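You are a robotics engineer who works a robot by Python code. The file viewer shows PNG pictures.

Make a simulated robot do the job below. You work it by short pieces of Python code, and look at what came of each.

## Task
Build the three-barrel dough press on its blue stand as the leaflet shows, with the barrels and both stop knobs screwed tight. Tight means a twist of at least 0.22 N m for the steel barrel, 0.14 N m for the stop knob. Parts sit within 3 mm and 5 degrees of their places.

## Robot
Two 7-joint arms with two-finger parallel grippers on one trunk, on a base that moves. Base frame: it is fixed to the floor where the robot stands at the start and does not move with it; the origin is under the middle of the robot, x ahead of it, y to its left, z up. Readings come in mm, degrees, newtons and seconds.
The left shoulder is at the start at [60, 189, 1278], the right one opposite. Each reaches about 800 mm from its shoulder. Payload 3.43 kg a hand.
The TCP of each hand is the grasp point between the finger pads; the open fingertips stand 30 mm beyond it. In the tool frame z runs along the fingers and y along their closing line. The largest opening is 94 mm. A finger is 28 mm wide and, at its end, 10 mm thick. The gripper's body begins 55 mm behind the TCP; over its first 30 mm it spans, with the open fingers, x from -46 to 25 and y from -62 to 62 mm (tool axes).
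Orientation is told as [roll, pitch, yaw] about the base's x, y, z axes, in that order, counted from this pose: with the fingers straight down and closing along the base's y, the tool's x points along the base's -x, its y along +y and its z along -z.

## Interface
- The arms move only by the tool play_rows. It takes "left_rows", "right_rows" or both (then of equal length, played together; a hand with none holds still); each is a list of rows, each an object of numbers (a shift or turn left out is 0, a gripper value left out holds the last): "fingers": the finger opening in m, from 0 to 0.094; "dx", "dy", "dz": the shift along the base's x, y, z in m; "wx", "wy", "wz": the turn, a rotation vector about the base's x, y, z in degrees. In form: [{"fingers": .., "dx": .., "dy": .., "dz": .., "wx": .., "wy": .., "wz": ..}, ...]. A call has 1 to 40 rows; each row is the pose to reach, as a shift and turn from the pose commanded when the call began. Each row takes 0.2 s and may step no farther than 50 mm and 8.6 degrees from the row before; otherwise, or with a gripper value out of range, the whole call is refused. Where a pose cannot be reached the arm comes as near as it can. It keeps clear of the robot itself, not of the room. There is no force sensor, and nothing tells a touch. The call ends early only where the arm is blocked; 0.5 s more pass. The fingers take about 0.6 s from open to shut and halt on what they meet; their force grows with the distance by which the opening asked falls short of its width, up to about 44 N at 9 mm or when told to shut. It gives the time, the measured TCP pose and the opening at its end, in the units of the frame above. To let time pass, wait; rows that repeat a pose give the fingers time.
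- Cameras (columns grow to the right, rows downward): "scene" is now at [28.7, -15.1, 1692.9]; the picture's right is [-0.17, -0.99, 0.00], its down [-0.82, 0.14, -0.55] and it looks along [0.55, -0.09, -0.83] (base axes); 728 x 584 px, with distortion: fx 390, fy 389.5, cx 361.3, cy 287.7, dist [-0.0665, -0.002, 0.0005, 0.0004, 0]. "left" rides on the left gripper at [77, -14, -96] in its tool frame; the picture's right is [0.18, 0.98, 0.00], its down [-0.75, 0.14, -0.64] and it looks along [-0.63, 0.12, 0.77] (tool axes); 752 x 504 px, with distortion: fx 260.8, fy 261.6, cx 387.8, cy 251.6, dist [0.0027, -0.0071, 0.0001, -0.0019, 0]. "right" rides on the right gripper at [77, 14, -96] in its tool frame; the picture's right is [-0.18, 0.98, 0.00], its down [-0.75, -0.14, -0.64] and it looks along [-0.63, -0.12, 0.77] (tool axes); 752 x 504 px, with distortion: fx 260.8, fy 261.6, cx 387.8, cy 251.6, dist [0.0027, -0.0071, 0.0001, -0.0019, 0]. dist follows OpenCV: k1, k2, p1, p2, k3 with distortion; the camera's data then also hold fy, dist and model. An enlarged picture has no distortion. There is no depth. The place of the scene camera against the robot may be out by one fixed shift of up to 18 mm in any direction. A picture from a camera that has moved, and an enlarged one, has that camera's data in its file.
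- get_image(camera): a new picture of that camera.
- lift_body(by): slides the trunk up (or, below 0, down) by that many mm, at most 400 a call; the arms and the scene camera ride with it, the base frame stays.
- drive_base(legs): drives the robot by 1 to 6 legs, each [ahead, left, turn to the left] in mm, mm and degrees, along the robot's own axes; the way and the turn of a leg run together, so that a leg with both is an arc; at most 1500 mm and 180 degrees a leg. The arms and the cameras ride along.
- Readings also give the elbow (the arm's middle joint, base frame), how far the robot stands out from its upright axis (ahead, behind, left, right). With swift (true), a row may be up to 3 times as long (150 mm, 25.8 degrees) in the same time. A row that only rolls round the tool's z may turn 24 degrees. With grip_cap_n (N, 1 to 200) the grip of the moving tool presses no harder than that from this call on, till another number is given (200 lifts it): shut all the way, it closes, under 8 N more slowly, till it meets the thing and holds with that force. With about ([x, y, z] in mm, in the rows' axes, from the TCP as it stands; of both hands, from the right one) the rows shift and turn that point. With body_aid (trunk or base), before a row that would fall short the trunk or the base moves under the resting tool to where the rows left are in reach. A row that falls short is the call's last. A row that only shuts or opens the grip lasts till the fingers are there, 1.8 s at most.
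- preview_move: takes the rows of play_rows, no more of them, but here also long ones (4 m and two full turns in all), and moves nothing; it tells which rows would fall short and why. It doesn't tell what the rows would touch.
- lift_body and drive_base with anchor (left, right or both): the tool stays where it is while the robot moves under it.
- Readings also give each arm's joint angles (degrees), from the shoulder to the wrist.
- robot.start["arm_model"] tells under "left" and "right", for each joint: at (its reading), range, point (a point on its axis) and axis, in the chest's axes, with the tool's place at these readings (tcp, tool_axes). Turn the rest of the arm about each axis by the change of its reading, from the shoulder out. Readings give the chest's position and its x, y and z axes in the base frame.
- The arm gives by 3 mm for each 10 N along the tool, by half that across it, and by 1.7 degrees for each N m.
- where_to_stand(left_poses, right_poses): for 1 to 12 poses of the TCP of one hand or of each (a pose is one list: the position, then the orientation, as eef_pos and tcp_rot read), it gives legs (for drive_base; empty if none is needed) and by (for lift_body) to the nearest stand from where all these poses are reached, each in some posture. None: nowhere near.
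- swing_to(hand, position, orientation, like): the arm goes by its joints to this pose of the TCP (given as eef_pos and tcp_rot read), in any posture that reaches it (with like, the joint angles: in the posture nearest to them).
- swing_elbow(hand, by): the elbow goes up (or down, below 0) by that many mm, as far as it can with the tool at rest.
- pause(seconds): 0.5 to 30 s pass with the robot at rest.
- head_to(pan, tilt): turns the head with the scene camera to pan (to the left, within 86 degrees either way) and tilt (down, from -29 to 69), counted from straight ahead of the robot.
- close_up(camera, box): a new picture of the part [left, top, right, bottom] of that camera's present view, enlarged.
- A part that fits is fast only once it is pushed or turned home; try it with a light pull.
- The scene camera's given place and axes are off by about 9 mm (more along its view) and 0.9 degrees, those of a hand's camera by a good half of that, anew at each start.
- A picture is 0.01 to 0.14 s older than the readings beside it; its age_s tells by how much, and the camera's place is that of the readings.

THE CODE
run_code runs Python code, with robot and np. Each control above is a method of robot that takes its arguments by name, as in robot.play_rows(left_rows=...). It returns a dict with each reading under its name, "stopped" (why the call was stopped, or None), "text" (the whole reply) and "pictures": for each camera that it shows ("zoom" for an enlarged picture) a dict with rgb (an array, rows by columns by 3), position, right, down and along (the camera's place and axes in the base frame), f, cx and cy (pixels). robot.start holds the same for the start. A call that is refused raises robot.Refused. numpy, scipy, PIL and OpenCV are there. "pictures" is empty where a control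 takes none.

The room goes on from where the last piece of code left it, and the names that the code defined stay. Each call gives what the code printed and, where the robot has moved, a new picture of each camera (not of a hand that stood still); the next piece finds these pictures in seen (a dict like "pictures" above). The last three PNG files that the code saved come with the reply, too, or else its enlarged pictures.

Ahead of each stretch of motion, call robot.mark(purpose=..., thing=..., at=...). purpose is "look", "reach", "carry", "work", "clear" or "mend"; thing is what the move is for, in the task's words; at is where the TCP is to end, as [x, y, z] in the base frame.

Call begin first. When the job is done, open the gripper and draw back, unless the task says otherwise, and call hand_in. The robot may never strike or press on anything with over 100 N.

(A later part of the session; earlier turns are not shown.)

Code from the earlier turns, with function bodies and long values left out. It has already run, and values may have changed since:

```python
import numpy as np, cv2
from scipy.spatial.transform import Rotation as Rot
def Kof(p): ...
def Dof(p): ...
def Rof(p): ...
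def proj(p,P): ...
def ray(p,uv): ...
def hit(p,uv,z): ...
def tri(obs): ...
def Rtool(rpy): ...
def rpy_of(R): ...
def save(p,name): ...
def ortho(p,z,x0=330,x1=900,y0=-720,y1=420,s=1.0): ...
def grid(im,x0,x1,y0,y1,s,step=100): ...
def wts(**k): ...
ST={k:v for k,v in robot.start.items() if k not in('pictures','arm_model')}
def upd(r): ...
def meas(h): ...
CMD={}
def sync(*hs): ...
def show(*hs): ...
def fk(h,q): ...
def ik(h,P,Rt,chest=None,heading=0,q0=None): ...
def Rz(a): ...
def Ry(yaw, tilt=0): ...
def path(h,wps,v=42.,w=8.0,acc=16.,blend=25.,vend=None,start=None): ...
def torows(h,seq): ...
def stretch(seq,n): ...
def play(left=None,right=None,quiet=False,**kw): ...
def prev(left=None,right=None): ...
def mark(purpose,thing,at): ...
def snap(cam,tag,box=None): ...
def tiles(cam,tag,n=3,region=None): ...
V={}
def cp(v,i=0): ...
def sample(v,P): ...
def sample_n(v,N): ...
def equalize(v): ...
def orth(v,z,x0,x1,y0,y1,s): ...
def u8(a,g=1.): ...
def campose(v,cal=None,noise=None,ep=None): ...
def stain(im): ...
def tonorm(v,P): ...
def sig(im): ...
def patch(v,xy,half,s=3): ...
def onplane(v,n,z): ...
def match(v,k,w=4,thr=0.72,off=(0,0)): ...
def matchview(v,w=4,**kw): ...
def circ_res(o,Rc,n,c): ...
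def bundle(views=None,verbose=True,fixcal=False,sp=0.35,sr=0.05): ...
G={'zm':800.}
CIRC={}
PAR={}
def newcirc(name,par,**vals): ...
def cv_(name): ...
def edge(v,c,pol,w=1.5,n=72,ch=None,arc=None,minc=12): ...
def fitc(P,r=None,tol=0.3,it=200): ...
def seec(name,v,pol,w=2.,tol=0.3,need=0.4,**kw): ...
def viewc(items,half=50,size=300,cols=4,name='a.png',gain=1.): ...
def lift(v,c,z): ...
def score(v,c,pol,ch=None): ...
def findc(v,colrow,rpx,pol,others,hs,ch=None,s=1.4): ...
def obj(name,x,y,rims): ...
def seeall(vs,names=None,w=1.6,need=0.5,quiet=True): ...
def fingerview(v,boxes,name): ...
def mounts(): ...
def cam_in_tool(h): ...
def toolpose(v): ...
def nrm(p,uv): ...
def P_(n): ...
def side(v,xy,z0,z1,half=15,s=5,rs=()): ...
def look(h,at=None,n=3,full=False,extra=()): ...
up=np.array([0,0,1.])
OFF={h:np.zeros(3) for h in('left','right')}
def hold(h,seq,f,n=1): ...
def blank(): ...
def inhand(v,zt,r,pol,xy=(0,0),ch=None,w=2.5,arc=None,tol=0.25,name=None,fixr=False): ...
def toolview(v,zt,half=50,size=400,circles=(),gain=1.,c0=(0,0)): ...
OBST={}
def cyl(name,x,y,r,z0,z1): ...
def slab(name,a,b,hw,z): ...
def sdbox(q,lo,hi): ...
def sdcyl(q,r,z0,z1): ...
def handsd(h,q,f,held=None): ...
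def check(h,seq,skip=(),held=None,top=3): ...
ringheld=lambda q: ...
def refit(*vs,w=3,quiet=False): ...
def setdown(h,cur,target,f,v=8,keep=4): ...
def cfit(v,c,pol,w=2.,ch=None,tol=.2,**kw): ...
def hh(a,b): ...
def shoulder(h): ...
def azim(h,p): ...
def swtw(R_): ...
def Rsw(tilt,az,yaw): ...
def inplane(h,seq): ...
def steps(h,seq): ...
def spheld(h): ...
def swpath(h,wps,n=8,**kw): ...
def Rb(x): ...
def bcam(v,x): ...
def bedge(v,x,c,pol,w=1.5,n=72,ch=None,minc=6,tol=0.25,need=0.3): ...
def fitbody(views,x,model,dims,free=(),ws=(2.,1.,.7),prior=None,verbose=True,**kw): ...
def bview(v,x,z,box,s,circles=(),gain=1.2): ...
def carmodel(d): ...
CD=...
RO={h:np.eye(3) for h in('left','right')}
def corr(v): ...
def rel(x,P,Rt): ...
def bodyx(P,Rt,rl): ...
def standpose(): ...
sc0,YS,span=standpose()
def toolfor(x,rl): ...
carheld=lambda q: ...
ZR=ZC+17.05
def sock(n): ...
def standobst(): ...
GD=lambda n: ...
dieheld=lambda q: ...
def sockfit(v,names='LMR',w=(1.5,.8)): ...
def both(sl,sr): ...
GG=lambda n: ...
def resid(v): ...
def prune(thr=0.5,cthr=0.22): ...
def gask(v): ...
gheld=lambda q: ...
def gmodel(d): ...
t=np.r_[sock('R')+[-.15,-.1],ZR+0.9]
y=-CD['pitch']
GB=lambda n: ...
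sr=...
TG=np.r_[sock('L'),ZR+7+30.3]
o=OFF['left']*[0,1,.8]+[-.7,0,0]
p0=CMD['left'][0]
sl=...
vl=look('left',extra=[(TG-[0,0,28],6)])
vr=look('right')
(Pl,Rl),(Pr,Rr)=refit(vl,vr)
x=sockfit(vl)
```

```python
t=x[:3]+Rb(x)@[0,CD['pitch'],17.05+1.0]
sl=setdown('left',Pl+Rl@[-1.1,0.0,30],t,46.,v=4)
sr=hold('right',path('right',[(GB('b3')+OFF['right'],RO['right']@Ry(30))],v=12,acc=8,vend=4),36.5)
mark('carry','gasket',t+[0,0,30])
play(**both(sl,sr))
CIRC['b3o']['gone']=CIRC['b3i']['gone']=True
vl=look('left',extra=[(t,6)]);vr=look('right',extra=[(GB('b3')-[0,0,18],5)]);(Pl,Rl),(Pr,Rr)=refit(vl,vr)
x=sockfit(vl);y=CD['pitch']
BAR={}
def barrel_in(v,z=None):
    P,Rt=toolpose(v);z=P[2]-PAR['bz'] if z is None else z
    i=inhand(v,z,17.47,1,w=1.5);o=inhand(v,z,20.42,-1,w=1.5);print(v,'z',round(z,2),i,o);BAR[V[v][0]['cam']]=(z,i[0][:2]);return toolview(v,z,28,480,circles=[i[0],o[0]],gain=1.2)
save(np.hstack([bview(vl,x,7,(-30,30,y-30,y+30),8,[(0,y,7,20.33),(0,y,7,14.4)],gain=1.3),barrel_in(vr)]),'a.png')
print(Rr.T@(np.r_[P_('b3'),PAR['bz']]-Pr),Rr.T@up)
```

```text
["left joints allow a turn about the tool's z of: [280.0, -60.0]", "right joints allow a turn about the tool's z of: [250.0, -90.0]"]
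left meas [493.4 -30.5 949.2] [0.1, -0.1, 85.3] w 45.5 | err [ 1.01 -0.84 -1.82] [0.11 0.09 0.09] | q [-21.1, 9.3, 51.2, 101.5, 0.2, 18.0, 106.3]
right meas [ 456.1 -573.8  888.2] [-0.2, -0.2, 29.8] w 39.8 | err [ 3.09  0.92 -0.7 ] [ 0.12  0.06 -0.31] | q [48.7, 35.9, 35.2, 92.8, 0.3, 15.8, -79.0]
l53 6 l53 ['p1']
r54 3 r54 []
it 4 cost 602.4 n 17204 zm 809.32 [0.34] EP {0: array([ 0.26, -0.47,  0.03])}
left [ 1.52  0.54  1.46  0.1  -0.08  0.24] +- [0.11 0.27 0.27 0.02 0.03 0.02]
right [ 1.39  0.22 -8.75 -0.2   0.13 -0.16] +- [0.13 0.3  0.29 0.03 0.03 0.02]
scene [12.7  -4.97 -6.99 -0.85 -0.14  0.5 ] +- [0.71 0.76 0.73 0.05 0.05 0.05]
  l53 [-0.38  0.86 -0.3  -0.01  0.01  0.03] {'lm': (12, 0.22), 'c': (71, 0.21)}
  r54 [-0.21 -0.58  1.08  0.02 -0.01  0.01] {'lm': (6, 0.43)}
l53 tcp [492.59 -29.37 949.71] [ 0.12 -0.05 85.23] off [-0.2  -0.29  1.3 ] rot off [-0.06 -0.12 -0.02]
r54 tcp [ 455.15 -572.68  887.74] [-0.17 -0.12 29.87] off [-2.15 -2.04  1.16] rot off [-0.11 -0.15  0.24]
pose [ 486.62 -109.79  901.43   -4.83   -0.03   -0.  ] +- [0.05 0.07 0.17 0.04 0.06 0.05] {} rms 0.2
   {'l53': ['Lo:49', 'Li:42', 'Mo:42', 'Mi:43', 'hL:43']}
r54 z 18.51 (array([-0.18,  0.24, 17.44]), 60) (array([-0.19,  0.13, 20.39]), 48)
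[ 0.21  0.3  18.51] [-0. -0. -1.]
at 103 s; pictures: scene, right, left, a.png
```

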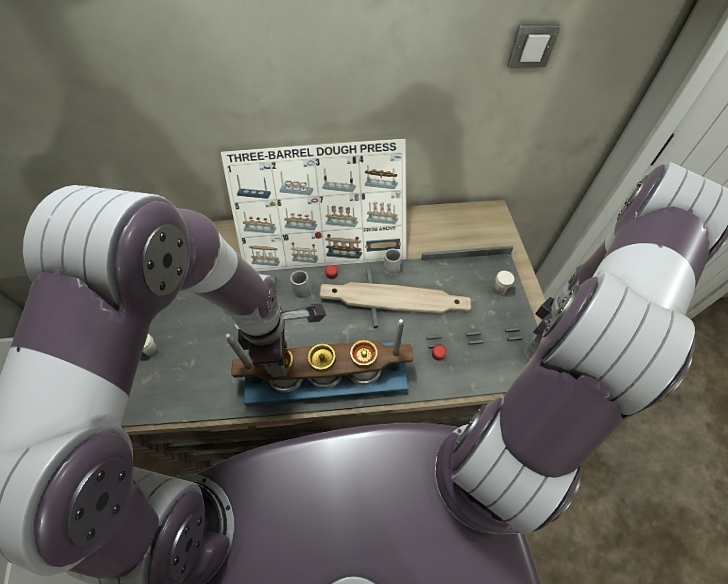

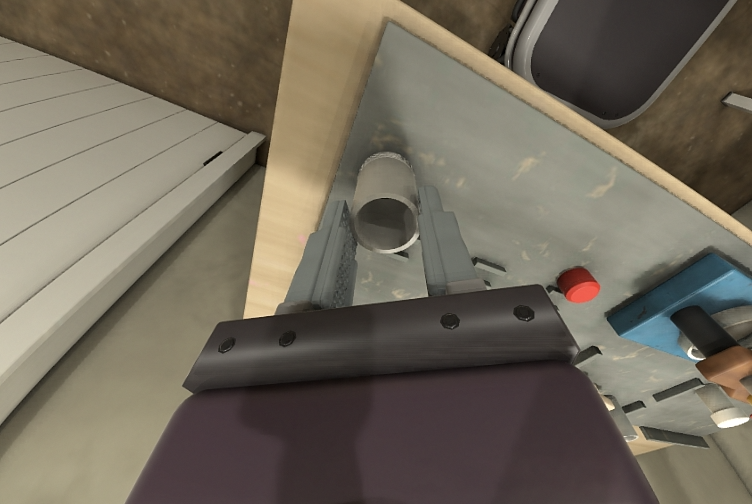

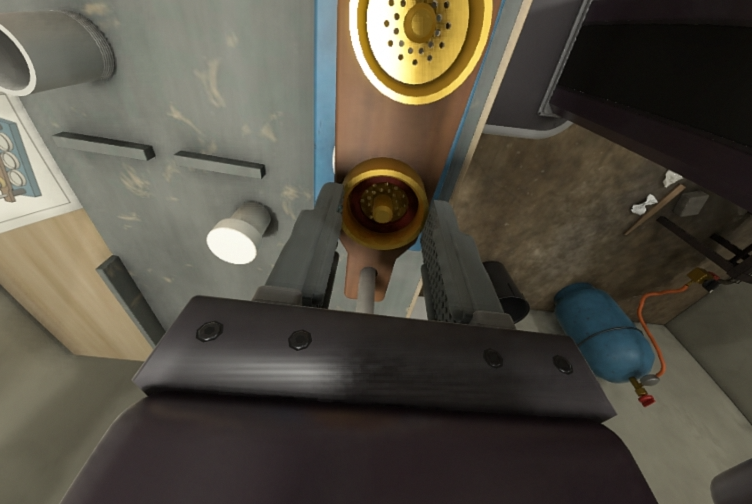

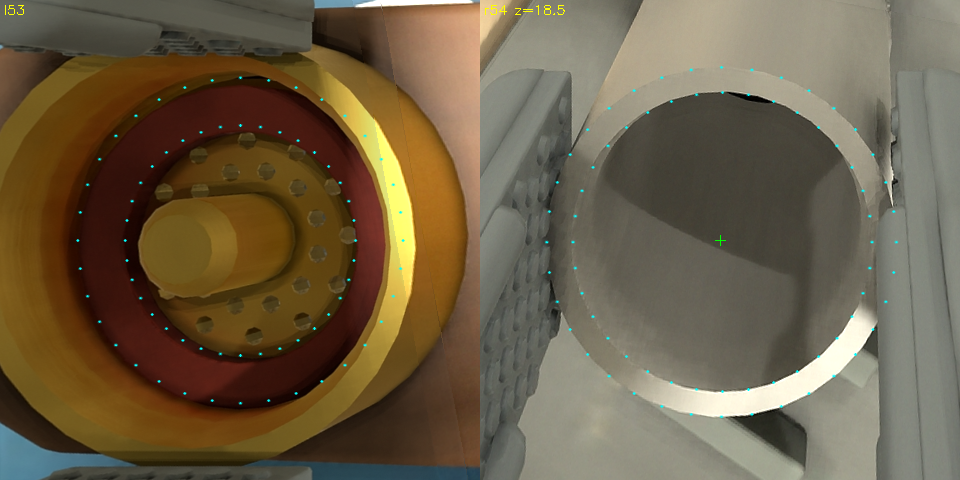

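```python
o=OFF['left'];p0=CMD['left'][0]
sl=path('left',[(p0+[0,-1,25],),([590,-36,975]+o,None,49),([625,150,965]+o,),(GG('g2')+[-4,-8,85]+o,Ry(80)),(GG('g2')+[0,0,15]+o,)],blend=22,vend=6,v=44)
check('left',sl,top=6);r=prev(left=sl)
if 'every row' in r['text']:
    mark('reach','gasket',GG('g2'))
    play(left=sl)
    vl=look('left',extra=[(np.r_[P_('g2'),812],6)]);(Pl,Rl),=refit(vl);resid(vl);print(P_('g2'))
    viewc([(vl,cv_('g2o'),'',27)],cols=1,size=400,name='c.png',gain=1.4)
```

```text
left 18 rows; clear: [((4.2, 'tip', 0), 'sockL'), ((12.7, 'tip', 17), 'g2'), ((14.0, 'back', 0), 'postL'), ((16.4, 'tip', 0), 'dL'), ((21.3, 'tip', 0), 'car'), ((28.9, 'tip', 13), 'p2')]
18 rows: every row is in reach
   ["left joints allow a turn about the tool's z of: [220.0, -120.0]"]
left meas [673.8 337.2 855.3] [0.2, -0.1, 80.1] w 48.7 | err [ 1.62  0.32 -0.62] [0.13 0.18 0.1 ] | q [29.6, 67.6, 22.1, 44.3, -0.2, 46.0, 50.6]
l55 4 l55 ['g2o', 'p2']
it 4 cost 609.9 n 17337 zm 809.35 [0.34] EP {0: array([ 0.28, -0.48,  0.03])}
left [ 1.49  0.55  1.5   0.1  -0.09  0.25] +- [0.11 0.27 0.27 0.02 0.03 0.02]
right [ 1.39  0.22 -8.75 -0.19  0.13 -0.16] +- [0.13 0.3  0.29 0.03 0.03 0.02]
scene [12.68 -4.99 -6.91 -0.85 -0.14  0.5 ] +- [0.71 0.76 0.73 0.05 0.05 0.05]
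  l55 [-0.11  0.83 -0.75 -0.01 -0.    0.01] {'lm': (8, 0.18), 'c': (119, 0.18)}
l55 tcp [671.96 337.23 854.74] [ 0.15 -0.17 79.94] off [ 0.22 -0.35  1.18] rot off [-0.19 -0.11  0.06]
l55 {0: [0.02, -0.04], 1: [-0.05, -0.04], 2: [-0.01, 0.0], 7: [-0.03, 0.0], 'g2o': (np.float64(-0.01), np.float64(0.05)), 'p2': (np.float64(0.0), np.float64(0.1))}
[672.41 337.14]
at 108 s; pictures: scene, left, c.png
```

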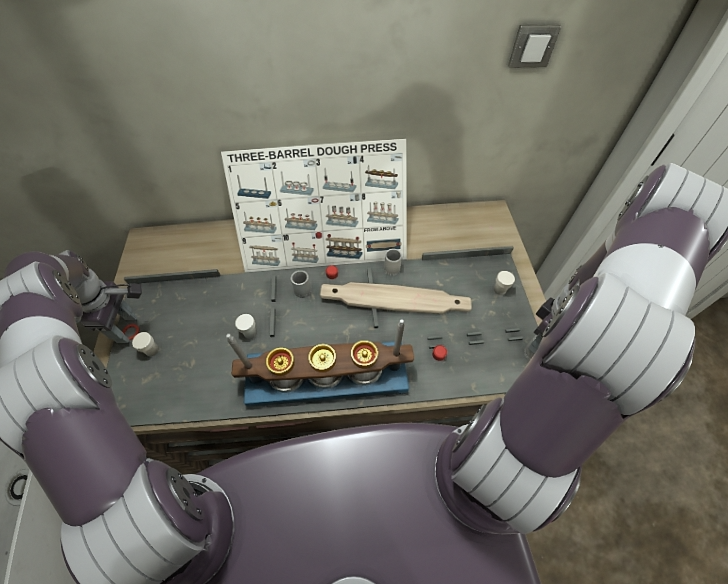

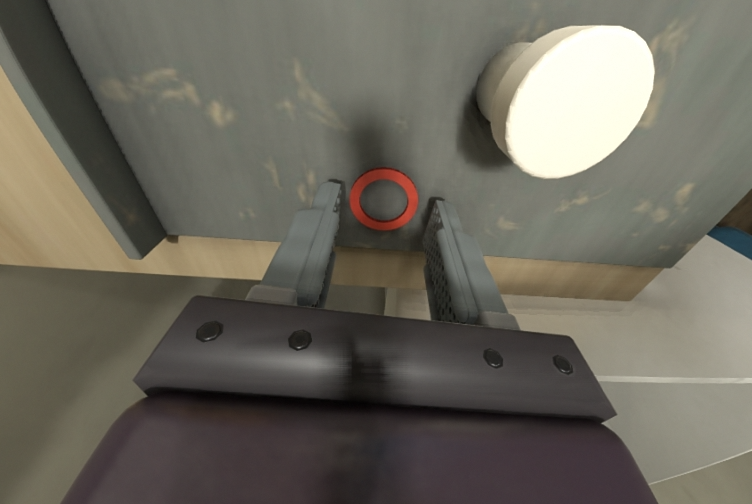

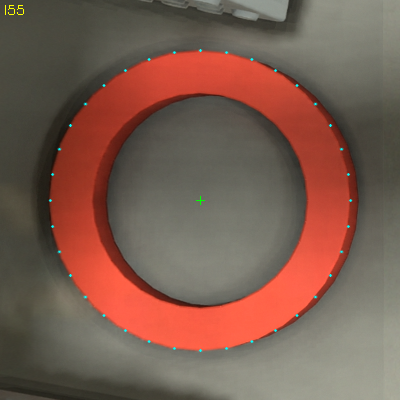

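```python
sl=hold('left',path('left',[(GG('g2')+[0,0,.1]+OFF['left'],RO['left']@Ry(80))],v=8,acc=6,vend=2.5),36.5)
mark('reach','gasket',GG('g2'))
play(left=sl)
CIRC['g2o']['gone']=True;OBST.pop('g2')
if ST['left_width']>38.3:
    TG=np.r_[sock('M'),ZR+7+30.3];o=np.array([-.8,0,1.2]);p0=CMD['left'][0]
    sl=path('left',[(p0+[0,0,75],),([620,130,975]+o,),([590,-75,982]+o,Ry(90+YS)),(TG+[12,4,18]+o,),(TG+o,)],blend=35,vend=5,v=40)
    check('left',sl,held=gheld,top=4);r=prev(left=sl)
    if 'every row' in r['text']:
        mark('carry','gasket',TG)
        play(left=sl)
        vl=look('left',extra=[(TG-[0,0,28],6)]);(Pl,Rl),=refit(vl)
        x=sockfit(vl);print('socket',x[:3]+Rb(x)@[0,0,17.05])
        save(np.hstack([toolview(vl,z,30,500,circles=[(0,0,20.33),(0,0,14.4)],gain=1.2) for z in(27.5,25.5)]),'a.png')
```

```text
["left joints allow a turn about the tool's z of: [220.0, -120.0]"]
left meas [672.5 336.9 840.2] [-0.1, 0.3, 79.9] w 38.8 | err [-0.13  0.11 -0.73] [-0.12  0.07 -0.16] | q [29.7, 70.2, 21.5, 42.7, 0.5, 45.5, 50.0]
left 21 rows; clear: [((4.9, 'held', 20), 'dM'), ((6.8, 'held', 20), 'sockM'), ((23.9, 'held', 20), 'car'), ((26.5, 'tip', 3), 'p2')]
21 rows: every row is in reach
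   ["left joints allow a turn about the tool's z of: [290.0, -50.0]"]
left meas [ 486.3 -110.2  954.5] [0.2, 0.3, 85.1] w 38.8 | err [ 0.18 -0.4  -2.45] [-0.28  0.22 -0.11] | q [-34.6, 14.8, 45.8, 97.2, 0.7, 22.2, 119.0]
l56 9 l56 ['b1i']
it 5 cost 615.0 n 17421 zm 809.36 [0.34] EP {0: array([ 0.27, -0.52,  0.03])}
left [ 1.49  0.59  1.51  0.1  -0.08  0.24] +- [0.11 0.27 0.27 0.02 0.02 0.02]
right [ 1.39  0.24 -8.75 -0.19  0.13 -0.16] +- [0.13 0.29 0.29 0.03 0.03 0.02]
scene [12.72 -5.03 -6.95 -0.85 -0.14  0.5 ] +- [0.71 0.76 0.73 0.05 0.05 0.05]
  l56 [-0.4   1.41  0.27  0.03  0.   -0.02] {'lm': (18, 0.19), 'c': (60, 0.05)}
l56 tcp [ 486.43 -110.76  954.92] [ 0.13  0.18 84.98] off [-0.31  0.97  2.03] rot off [ 0.17 -0.15  0.23]
pose [ 486.6  -109.76  901.01   -4.8    -0.03   -0.  ] +- [0.04 0.08 0.14 0.03 0.08 0.05] {} rms 0.77
   {'l56': ['Lo:42', 'Li:38', 'Mo:26', 'Mi:23', 'Ro:43', 'Ri:43']}
socket [ 486.6  -109.75  918.06]
at 114 s; pictures: scene, left, a.png
```

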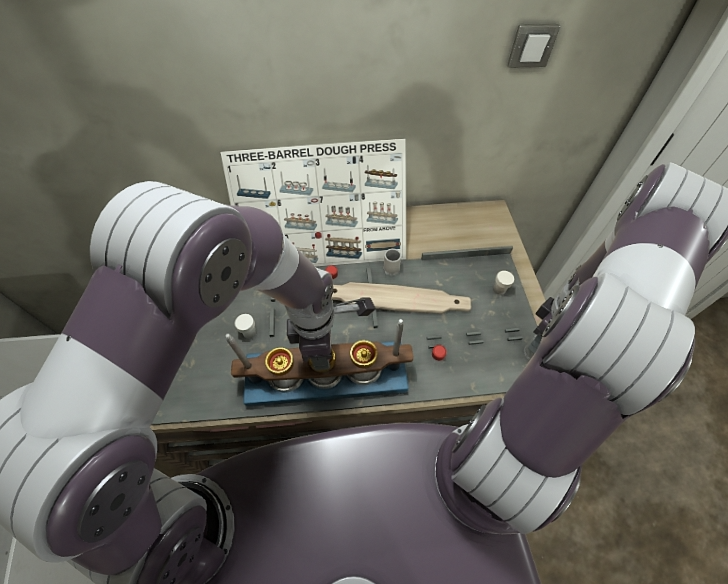

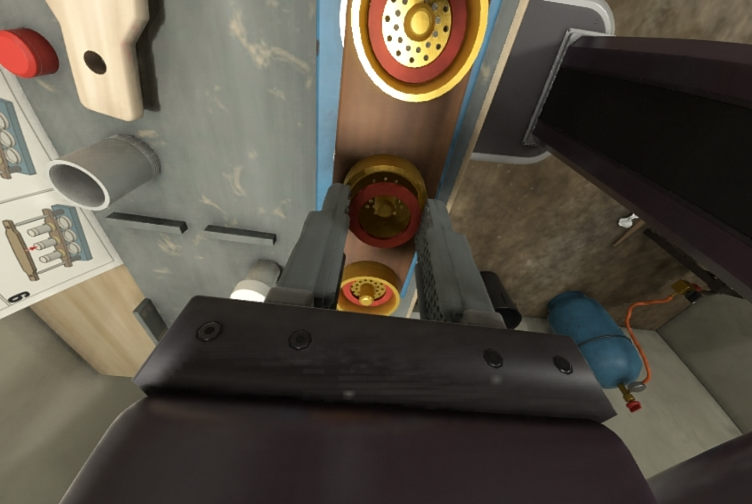

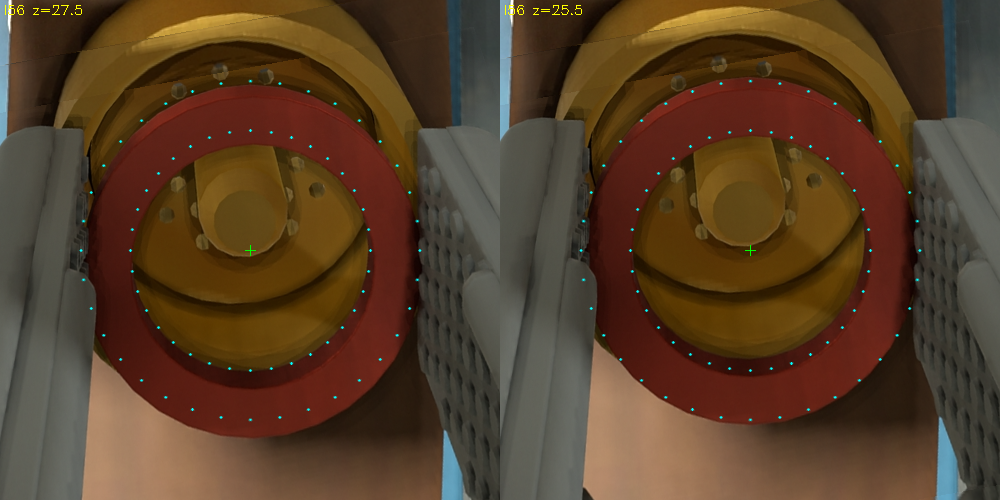

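```python
t=x[:3]+Rb(x)@[0,0,17.05+1.1]
mark('carry','gasket',t+[0,0,30])
play(left=setdown('left',Pl+Rl@[-1.0,0.0,30],t,46.,v=4))
vl=look('left',extra=[(t,6)]);(Pl,Rl),=refit(vl)
x=sockfit(vl);y=0
save(np.hstack([bview(vl,x,7,(-30,30,y-30,y+30),8,[(0,y,7,20.33),(0,y,7,14.4)],gain=1.3) for y in(0,-CD['pitch'])]),'a.png')
```

```text
["left joints allow a turn about the tool's z of: [290.0, -50.0]"]
left meas [ 487.4 -110.5  950.5] [0.2, 0.2, 85.1] w 46.3 | err [ 1.11 -0.81 -0.7 ] [-0.18  0.22 -0.11] | q [-34.4, 15.6, 46.1, 96.7, 0.7, 21.6, 118.9]
l57 9 l57 []
it 8 cost 627.8 n 17445 zm 809.36 [0.34] EP {0: array([ 0.25, -0.47,  0.03])}
left [ 1.45  0.58  1.47  0.1  -0.09  0.25] +- [0.11 0.26 0.27 0.02 0.02 0.02]
right [ 1.38  0.22 -8.76 -0.2   0.13 -0.16] +- [0.13 0.29 0.29 0.03 0.03 0.02]
scene [12.7  -5.   -6.95 -0.85 -0.14  0.5 ] +- [0.71 0.76 0.72 0.05 0.05 0.05]
  l57 [ 1.94 -0.91  0.72 -0.02 -0.04  0.02] {'lm': (18, 0.3)}
l57 tcp [ 487.43 -110.06  950.14] [ 0.34  0.17 84.91] off [-1.14  0.38  1.05] rot off [ 0.14 -0.36  0.3 ]
pose [ 486.84 -109.59  901.46   -4.88   -0.08    0.  ] +- [0.04 0.08 0.13 0.03 0.09 0.05] {} rms 0.58
   {'l57': ['Lo:45', 'Li:42', 'Mo:41', 'Mi:27', 'Ro:41', 'Ri:43']}
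at 115 s; pictures: scene, left, a.png
```

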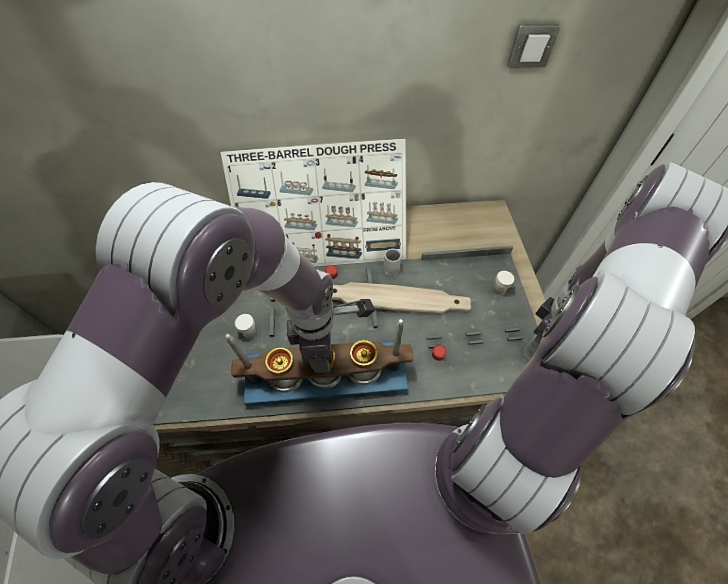

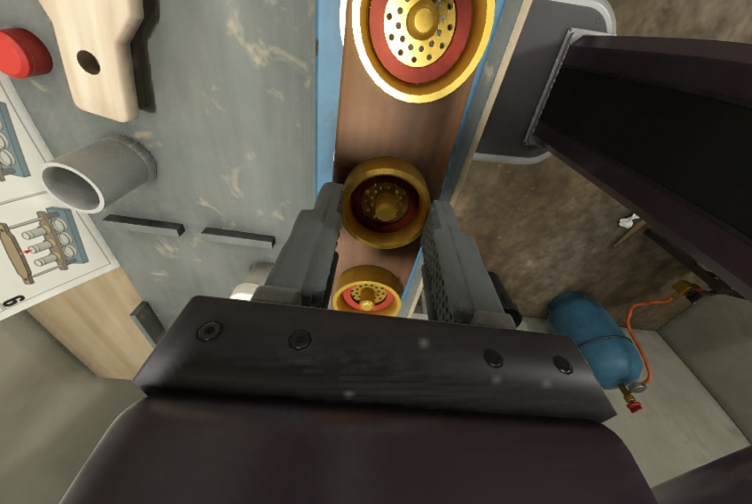

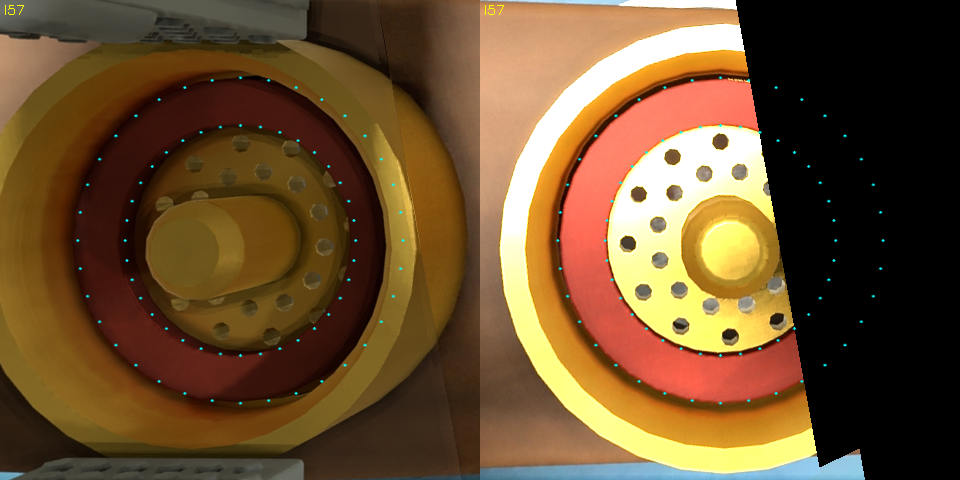

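```python
OBST.pop('b3');BH=PAR['bz']-G['zm'];print(BH)
bheld=lambda q:sdcyl(q,21,18.5,78.5)
o=OFF['left'];p0=CMD['left'][0]
sl=path('left',[(p0+[0,0,25],),([600,-95,985]+o,None,50),(GB('b1')+[-8,0,75]+o,Ry(110)),(GB('b1')+[0,0,24]+o,)],blend=22,vend=6,v=40)
TB=np.r_[sock('R'),ZR+5+BH+BAR['right'][0]];o=np.array([-.8,-.8,.7]);p0=CMD['right'][0]
sr=path('right',[(p0+[0,0,50],),([520,-400,1000]+o,Ry(85)),([560,-250,1018]+o,Ry(140)),(TB+[18,3,16]+o,Ry(182)),(TB+o,Ry(186))],blend=30,vend=5,v=44,w=8.2)
check('left',sl,top=4);check('right',sr,held=bheld,top=5);hh(sl,sr);print(steps('right',sr));r=prev(left=sl,right=sr)
print(ik('right',TB,Ry(186),q0=[-22,10,40,110,0,20,-160]));blank()
```

```text
59.9010541351098
left 13 rows; clear: [((4.3, 'tip', 0), 'sockM'), ((12.3, 'tip', 12), 'b1'), ((17.0, 'tip', 0), 'dM'), ((21.4, 'tip', 0), 'car')]
right 26 rows; clear: [((2.5, 'held', 25), 'dR'), ((4.5, 'held', 25), 'sockR'), ((19.9, 'body', 25), 'postR'), ((21.5, 'held', 25), 'car'), ((33.7, 'held', 24), 'sockM')]
hands gap 103.9
(np.float64(29.1), np.float64(8.1))
26 rows: every row is in reach
(array([ -22.48,    5.89,   38.71,  113.09,   -0.18,   22.35, -163.49]), np.float64(6.6314331952542225e-06), np.float64(4.786204938041925e-06))
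at 115 s; pictures: scene, z.png
```

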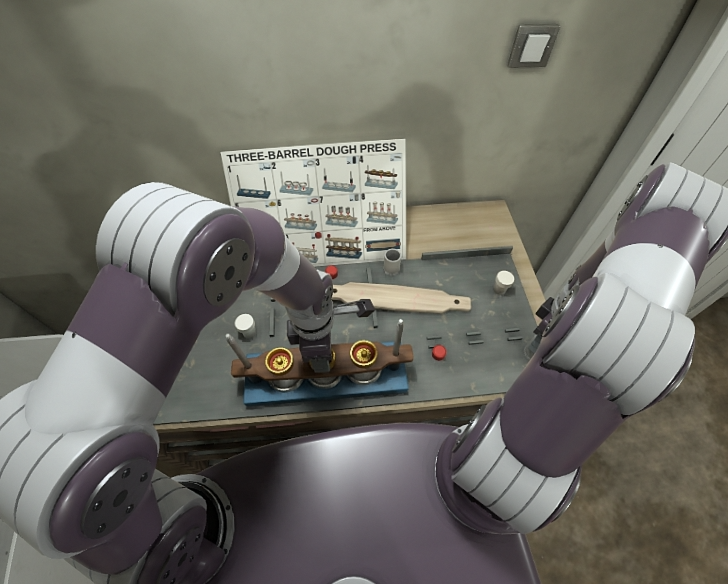

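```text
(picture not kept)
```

```python
mark('carry','steel barrel',TB)
play(left=sl,right=sr)
vl=look('left');vr=look('right',extra=[(TB-[0,0,70],5),(TB-[0,0,18],5)]);(Pl,Rl),(Pr,Rr)=refit(vl,vr)
x=sockfit(vr);print('socket',x[:3]+Rb(x)@[0,-CD['pitch'],17.05],'b1',P_('b1'))
im=barrel_in(vr,BAR['right'][0]);zb=BAR['right'][0]+BH
print('bottom',Pr+Rr@[*BAR['right'][1],zb])
save(np.hstack([im,toolview(vr,zb,28,480,circles=[(*BAR['right'][1],20.3)],gain=1.2)]),'a.png')
save(side(vr,sock('R'),895,1000,half=32,s=7,rs=(20.45,25.9)),'b.png')
```

```text
["left joints allow a turn about the tool's z of: [300.0, -40.0]", "right joints allow a turn about the tool's z of: [330.0, 0.0]"]
left meas [712.7 -79.4 911.1] [0.1, 0.1, 110.0] w 49.9 | err [-0.03  0.1  -1.21] [-0.13  0.06 -0.  ] | q [-17.6, 57.9, 22.8, 51.5, 0.2, 47.8, 127.6]
right meas [ 480.5 -190.  1001.8] [0.1, 0.0, -174.2] w 39.8 | err [ 1.26  2.16 -0.76] [-0.1  -0.01 -0.2 ] | q [-22.4, 8.3, 34.4, 116.1, -0.6, 21.2, -162.9]
l58 9 l58 ['b1o']
r59 12 r59 []
it 6 cost 645.4 n 17546 zm 809.37 [0.34] EP {0: array([ 0.25, -0.48,  0.03])}
left [ 1.42  0.6   1.46  0.11 -0.09  0.24] +- [0.11 0.26 0.27 0.02 0.02 0.02]
right [ 1.37  0.32 -8.73 -0.2   0.13 -0.16] +- [0.12 0.29 0.28 0.03 0.03 0.02]
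scene [12.76 -5.12 -7.01 -0.86 -0.14  0.5 ] +- [0.71 0.75 0.72 0.05 0.05 0.05]
  l58 [ 0.27  0.53 -0.19 -0.03 -0.03  0.04] {'lm': (18, 0.53), 'c': (47, 0.19)}
  r59 [-1.25  0.88  0.29  0.05  0.02  0.03] {'lm': (24, 0.31)}
l58 tcp [712.16 -79.39 910.74] [  0.11   0.07 110.04] off [ 0.58 -0.11  1.57] rot off [ 0.11 -0.08 -0.04]
r59 tcp [ 480.56 -189.91 1001.87] [   0.23   -0.06 -174.18] off [-1.32 -2.25  0.7 ] rot off [ 0.23 -0.04  0.18]
pose [ 486.88 -109.88  901.22   -4.78   -0.      0.01] +- [0.04 0.04 0.08 0.02 0.04 0.05] {} rms 0.27
   {'r59': ['Lo:61', 'Li:58', 'Mo:72', 'Mi:72', 'Ro:47', 'Ri:41', 'hL:22', 'hR:42']}
socket [ 480.06 -191.46  918.27] b1 [713.92 -79.95]
r59 z 18.51 (array([-0.29,  0.13, 17.51]), 58) (array([-0.27,  0.12, 20.41]), 59)
bottom [ 480.23 -190.38  923.46]
at 121 s; pictures: scene, right, left, a.png, b.png
```

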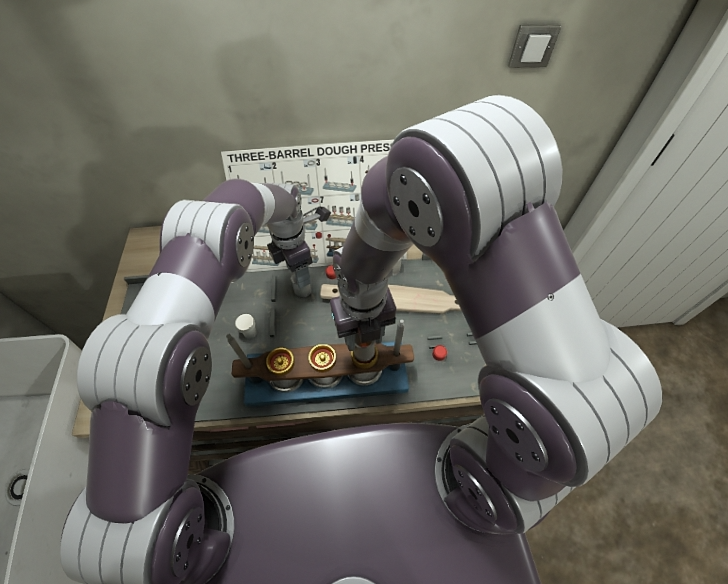

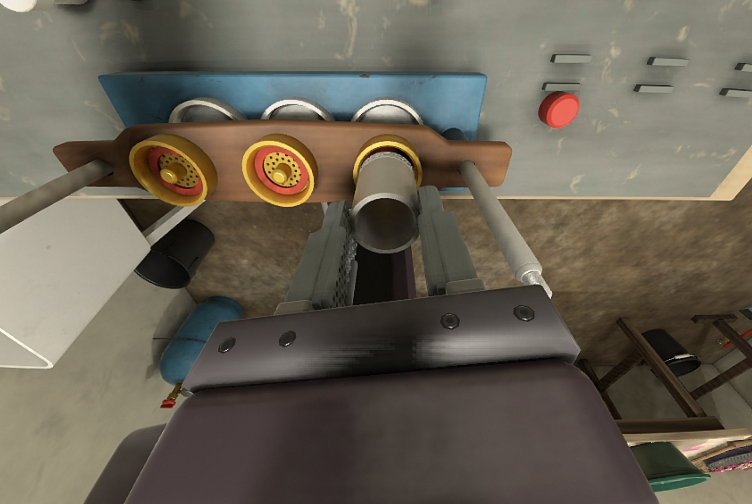

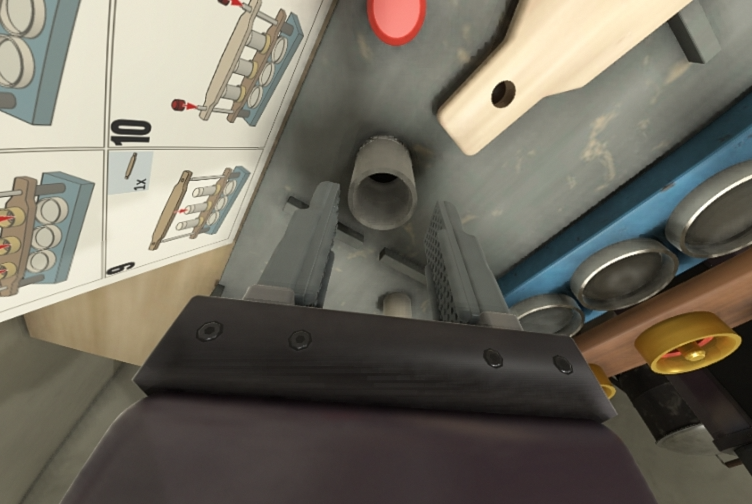

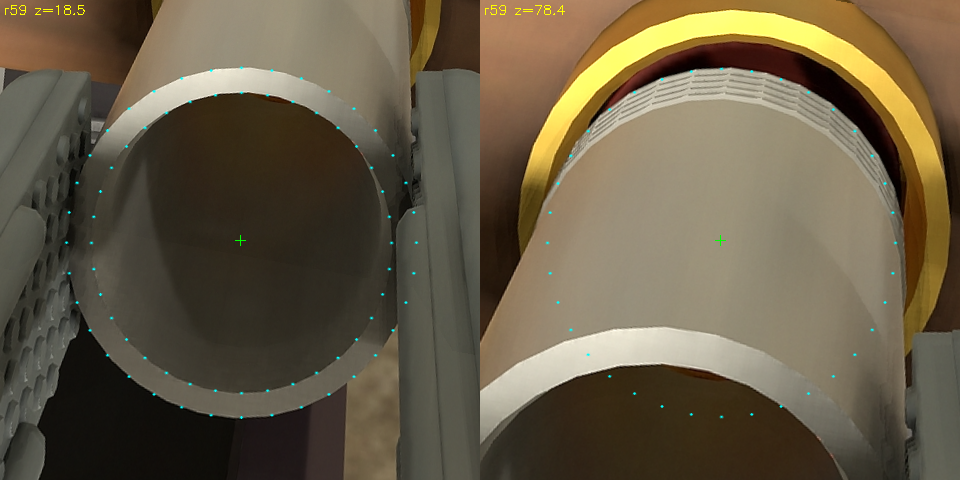

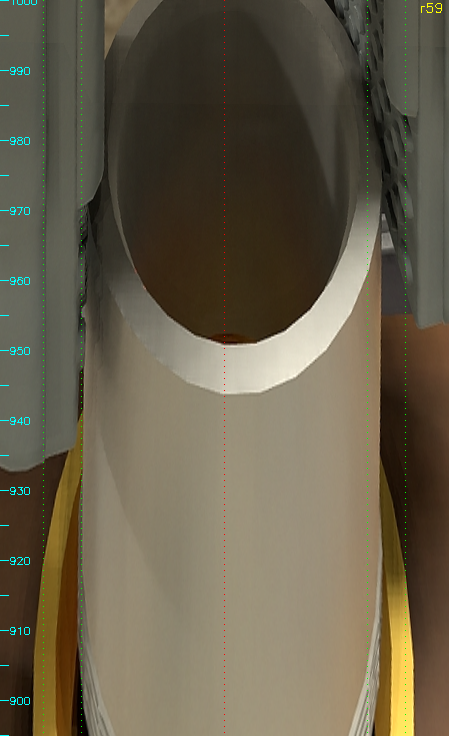

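```python
AX={'right':x[:2]+(Rb(x)@[0,-CD['pitch'],0])[:2]}
Rw=RO['right']@Ry(186);p0=CMD['right'][0];tgt=np.r_[AX['right'],ZR-5]-Ry(186)@[*BAR['right'][1],zb]+OFF['right']
sr=path('right',[(np.r_[tgt[:2],p0[2]-3.5],Rw),(tgt,)],v=4,acc=4,vend=2,blend=1.5)
sl=hold('left',path('left',[(GB('b1')+OFF['left'],RO['left']@Ry(110))],v=12,acc=8,vend=4),36.5)
mark('carry','steel barrel',tgt)
play(**both(sl,sr))
CIRC['b1o']['gone']=CIRC['b1i']['gone']=True
vl=look('left',extra=[(GB('b1')-[0,0,18],5)]);vr=look('right',extra=[(TB-[0,0,80],5),(TB-[0,0,28],5)]);(Pl,Rl),(Pr,Rr)=refit(vl,vr)
x=sockfit(vr);im=barrel_in(vl)
def barpose(v,z0,xy):
    """height of the barrel's top from its rim's size and its being on the socket's axis"""
    m=lambda d:{'o':((0,0,0,20.42),-1,None),'i':((0,0,0,17.47),1,None)}
    xb,_=fitbody([v],[*xy,z0,0,0,0],m,{},ws=(2,1,.6),prior=[.15,.15,10,.01,.3,.3],verbose=False,need=.25)
    P,Rt=toolpose(v);print(v,'barrel top',xb[:3],'tilt',xb[4:],'in tool',Rt.T@(xb[:3]-P),'bottom under rim',round(ZR-(xb[2]-BH),2));return xb
xb=barpose(vr,Pr[2]-18.5,AX['right'])
save(np.hstack([im,toolview(vr,18.5,28,480,circles=[(*BAR['right'][1],20.42),(*BAR['right'][1],17.47)],gain=1.2),toolview(vr,zb-6,28,480,gain=1.2)]),'a.png')
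```

```text
["left joints allow a turn about the tool's z of: [300.0, -40.0]", "right joints allow a turn about the tool's z of: [330.0, 0.0]"]
left meas [714.5 -81.3 887.2] [0.0, -0.2, 110.1] w 40.5 | err [ 0.   -1.24 -1.62] [0.08 0.15 0.14] | q [-17.8, 62.3, 22.0, 48.6, -0.4, 47.1, 128.3]
right meas [ 480.8 -192.6  993.4] [-0.3, 0.2, -173.8] w 39.8 | err [1.79 0.95 0.84] [ 0.09 -0.13  0.02] | q [-21.9, 9.1, 35.5, 116.0, 0.4, 19.0, -164.8]
l60 7 l60 []
r61 11 r61 []
it 4 cost 656.1 n 17594 zm 809.39 [0.34] EP {0: array([ 0.25, -0.5 ,  0.02])}
left [ 1.38  0.61  1.44  0.11 -0.09  0.24] +- [0.11 0.26 0.27 0.02 0.02 0.02]
right [ 1.37  0.39 -8.68 -0.2   0.13 -0.17] +- [0.12 0.29 0.28 0.03 0.03 0.02]
scene [12.83 -5.21 -7.01 -0.86 -0.14  0.5 ] +- [0.71 0.75 0.72 0.05 0.05 0.05]
  l60 [ 0.8   0.48 -0.08 -0.   -0.   -0.01] {'lm': (14, 0.2)}
  r61 [-1.24  0.48  0.02 -0.03  0.02  0.07] {'lm': (22, 0.33)}
l60 tcp [713.91 -80.3  886.36] [ -0.1   -0.29 110.14] off [0.59 0.24 2.46] rot off [-0.2  -0.08 -0.18]
r61 tcp [ 479.97 -191.91  993.08] [  -0.2     0.19 -173.77] off [-0.95 -1.64 -0.52] rot off [ 0.02  0.13 -0.04]
pose [ 486.78 -110.39  901.36   -4.78    0.01   -0.  ] +- [0.04 0.04 0.08 0.02 0.04 0.05] {} rms 0.3
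   {'r61': ['Lo:60', 'Li:59', 'Mo:72', 'Mi:72', 'Ro:44', 'Ri:39', 'hL:31', 'hR:36']}
l60 z 17.08 (array([-0.18,  0.25, 17.39]), 43) (array([-0.05,  0.11, 20.45]), 32)
r61 barrel top [ 479.96 -192.03  974.41] tilt [-0.01 -0.08] in tool [-0.08  0.18 18.67] bottom under rim 3.94
at 123 s; pictures: scene, right, left, a.png
```

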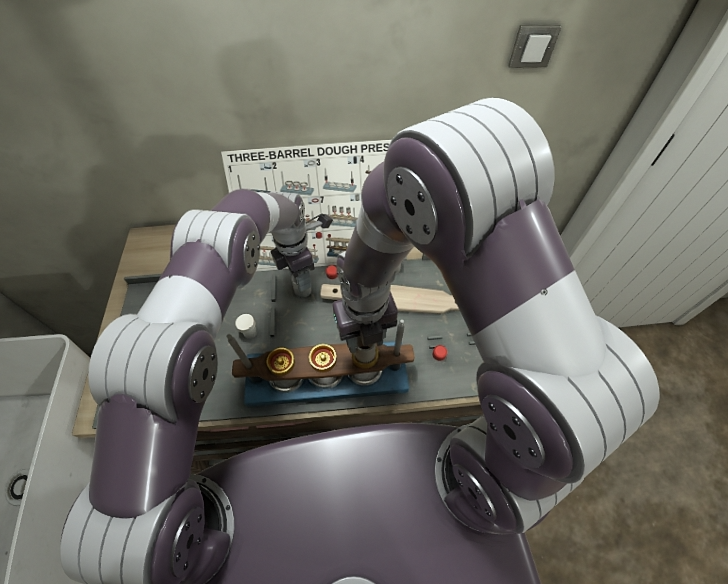

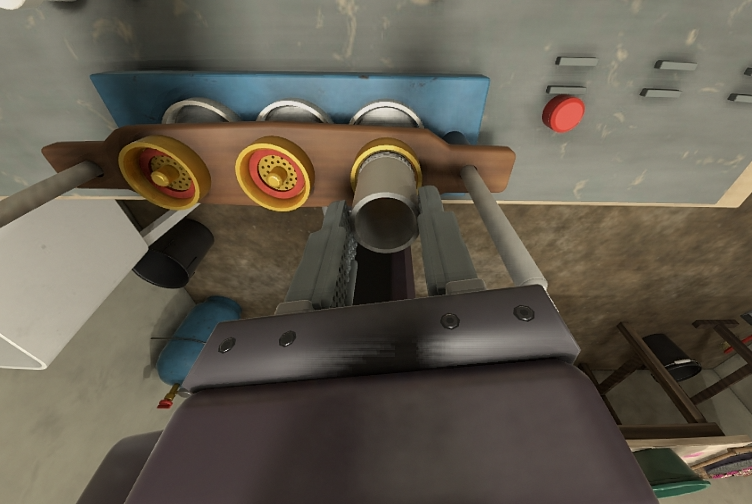

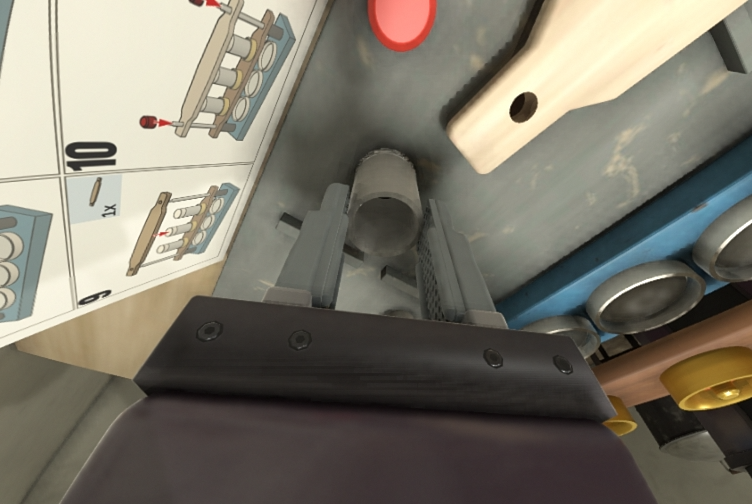

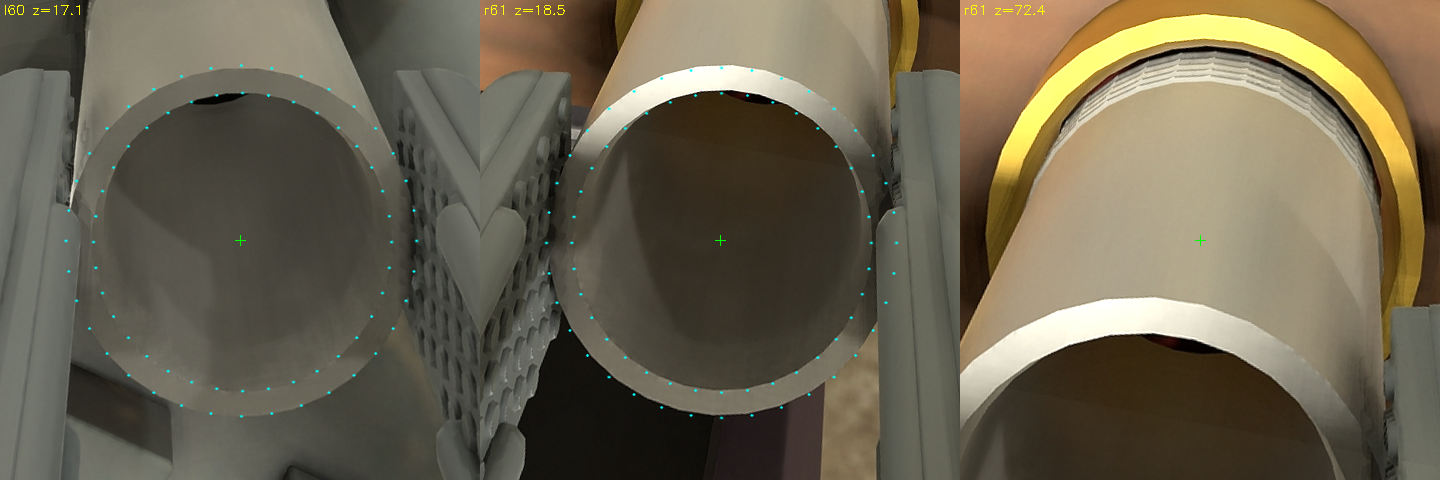

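```python
def rollrows(ang,dz,f,step=22.,acc=11.,d=(0,0)):
    """profile for a roll about the tool's z (+ = clockwise from above)"""
    s=abs(ang);xs=np.linspace(0,s,2001);m=(xs[1:]+xs[:-1])/2;vv=np.minimum(step,np.minimum(np.sqrt(2*acc*m),np.sqrt(2*acc*(s-m))))
    T=np.r_[0,np.cumsum(np.diff(xs)/vv)];n=max(1,int(np.ceil(T[-1])));a=np.interp(np.arange(1,n+1)/n*T[-1],T,xs)
    return [(np.sign(ang)*x,np.array([d[0],d[1],dz])*x/s,f) for x in a]
def roll(h,*parts,quiet=False,**kw):
    """parts: lists of (angle, shift, fingers), each relative to the end of the one before"""
    p0,Rc,_=CMD[h];ax=Rc[:,2];rows=[];A=0;D=np.zeros(3)
    for part in parts:
        for a,d,f in part:
            w=ax*(A+a);q=(D+d)/1000;rows.append(dict(dx=float(q[0]),dy=float(q[1]),dz=float(q[2]),wx=float(w[0]),wy=float(w[1]),wz=float(w[2]),fingers=f/1000))
        A+=part[-1][0];D=D+part[-1][1]
    r=upd(robot.play_rows(**{h+'_rows':rows},**kw))
    CMD[h]=[p0+D,Rot.from_rotvec(ax*A,degrees=True).as_matrix()@Rc,parts[-1][-1][2]]
    print('  ',[l for l in r['text'].split('\n') if not any(l.startswith(k+':') for k in ST)])
    if r['stopped']: print('STOPPED',r['stopped'],r['text']);sync(h);raise RuntimeError('stopped')
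    if not quiet: show(h)
    return r
grip=lambda f:[(0,np.zeros(3),f)]
AX['right']=x[:2]+(Rb(x)@[0,-CD['pitch'],0])[:2]
mark('work','steel barrel',CMD['right'][0]-[0,0,2])
t0=ST['t']
try: roll('right',rollrows(328,-1.82,36.5))
except robot.Refused as e: print('refused',e)
print(ST['t']-t0)
vr=look('right',extra=[(np.r_[AX['right'],920],5),(np.r_[AX['right'],972],5)]);(Pr,Rr),=refit(vr)
x=sockfit(vr);AX['right']=x[:2]+(Rb(x)@[0,-CD['pitch'],0])[:2];xb=barpose(vr,Pr[2]-18.6,AX['right'])
save(np.hstack([toolview(vr,18.5,28,480,circles=[(*BAR['right'][1],20.42),(*BAR['right'][1],17.47)],gain=1.2),toolview(vr,zb-6,28,480,gain=1.2)]),'a.png')
```

```text
["right joints allow a turn about the tool's z of: [10.0, -330.0]"]
right meas [ 480.4 -192.3  992.1] [0.1, 0.3, -142.3] w 39.8 | err [1.39 1.25 1.36] [-0.13 -0.26 -0.48] | q [-22.0, 9.9, 34.9, 116.3, 0.0, 18.5, 164.1]
3.8000000000000114
r62 14 r62 []
it 5 cost 723.4 n 17628 zm 809.42 [0.34] EP {0: array([ 0.22, -0.53,  0.01])}
left [ 1.38  0.63  1.42  0.11 -0.09  0.24] +- [0.11 0.26 0.26 0.02 0.02 0.02]
right [ 1.34  0.4  -8.67 -0.21  0.15 -0.19] +- [0.12 0.29 0.28 0.02 0.02 0.02]
scene [12.89 -5.25 -7.04 -0.86 -0.15  0.5 ] +- [0.71 0.75 0.72 0.05 0.05 0.05]
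  r62 [-0.64  0.09 -0.33 -0.02  0.05  0.37] {'lm': (28, 0.93)}
r62 tcp [ 480.84 -191.74  991.28] [   0.05    0.23 -141.82] off [-1.83 -1.82 -0.54] rot off [0.13 0.18 0.01]
pose [ 487.95 -110.3   901.44   -4.94    0.06   -0.02] +- [0.05 0.04 0.09 0.03 0.07 0.08] {} rms 0.27
   {'r62': ['Lo:44', 'Li:36', 'Mo:72', 'Mi:72', 'Ro:43', 'Ri:43', 'hR:26']}
r62 barrel top [ 480.95 -191.95  972.58] tilt [-0.01  0.03] in tool [-0.12  0.21 18.7 ] bottom under rim 5.77
at 127 s; pictures: scene, right, a.png
```

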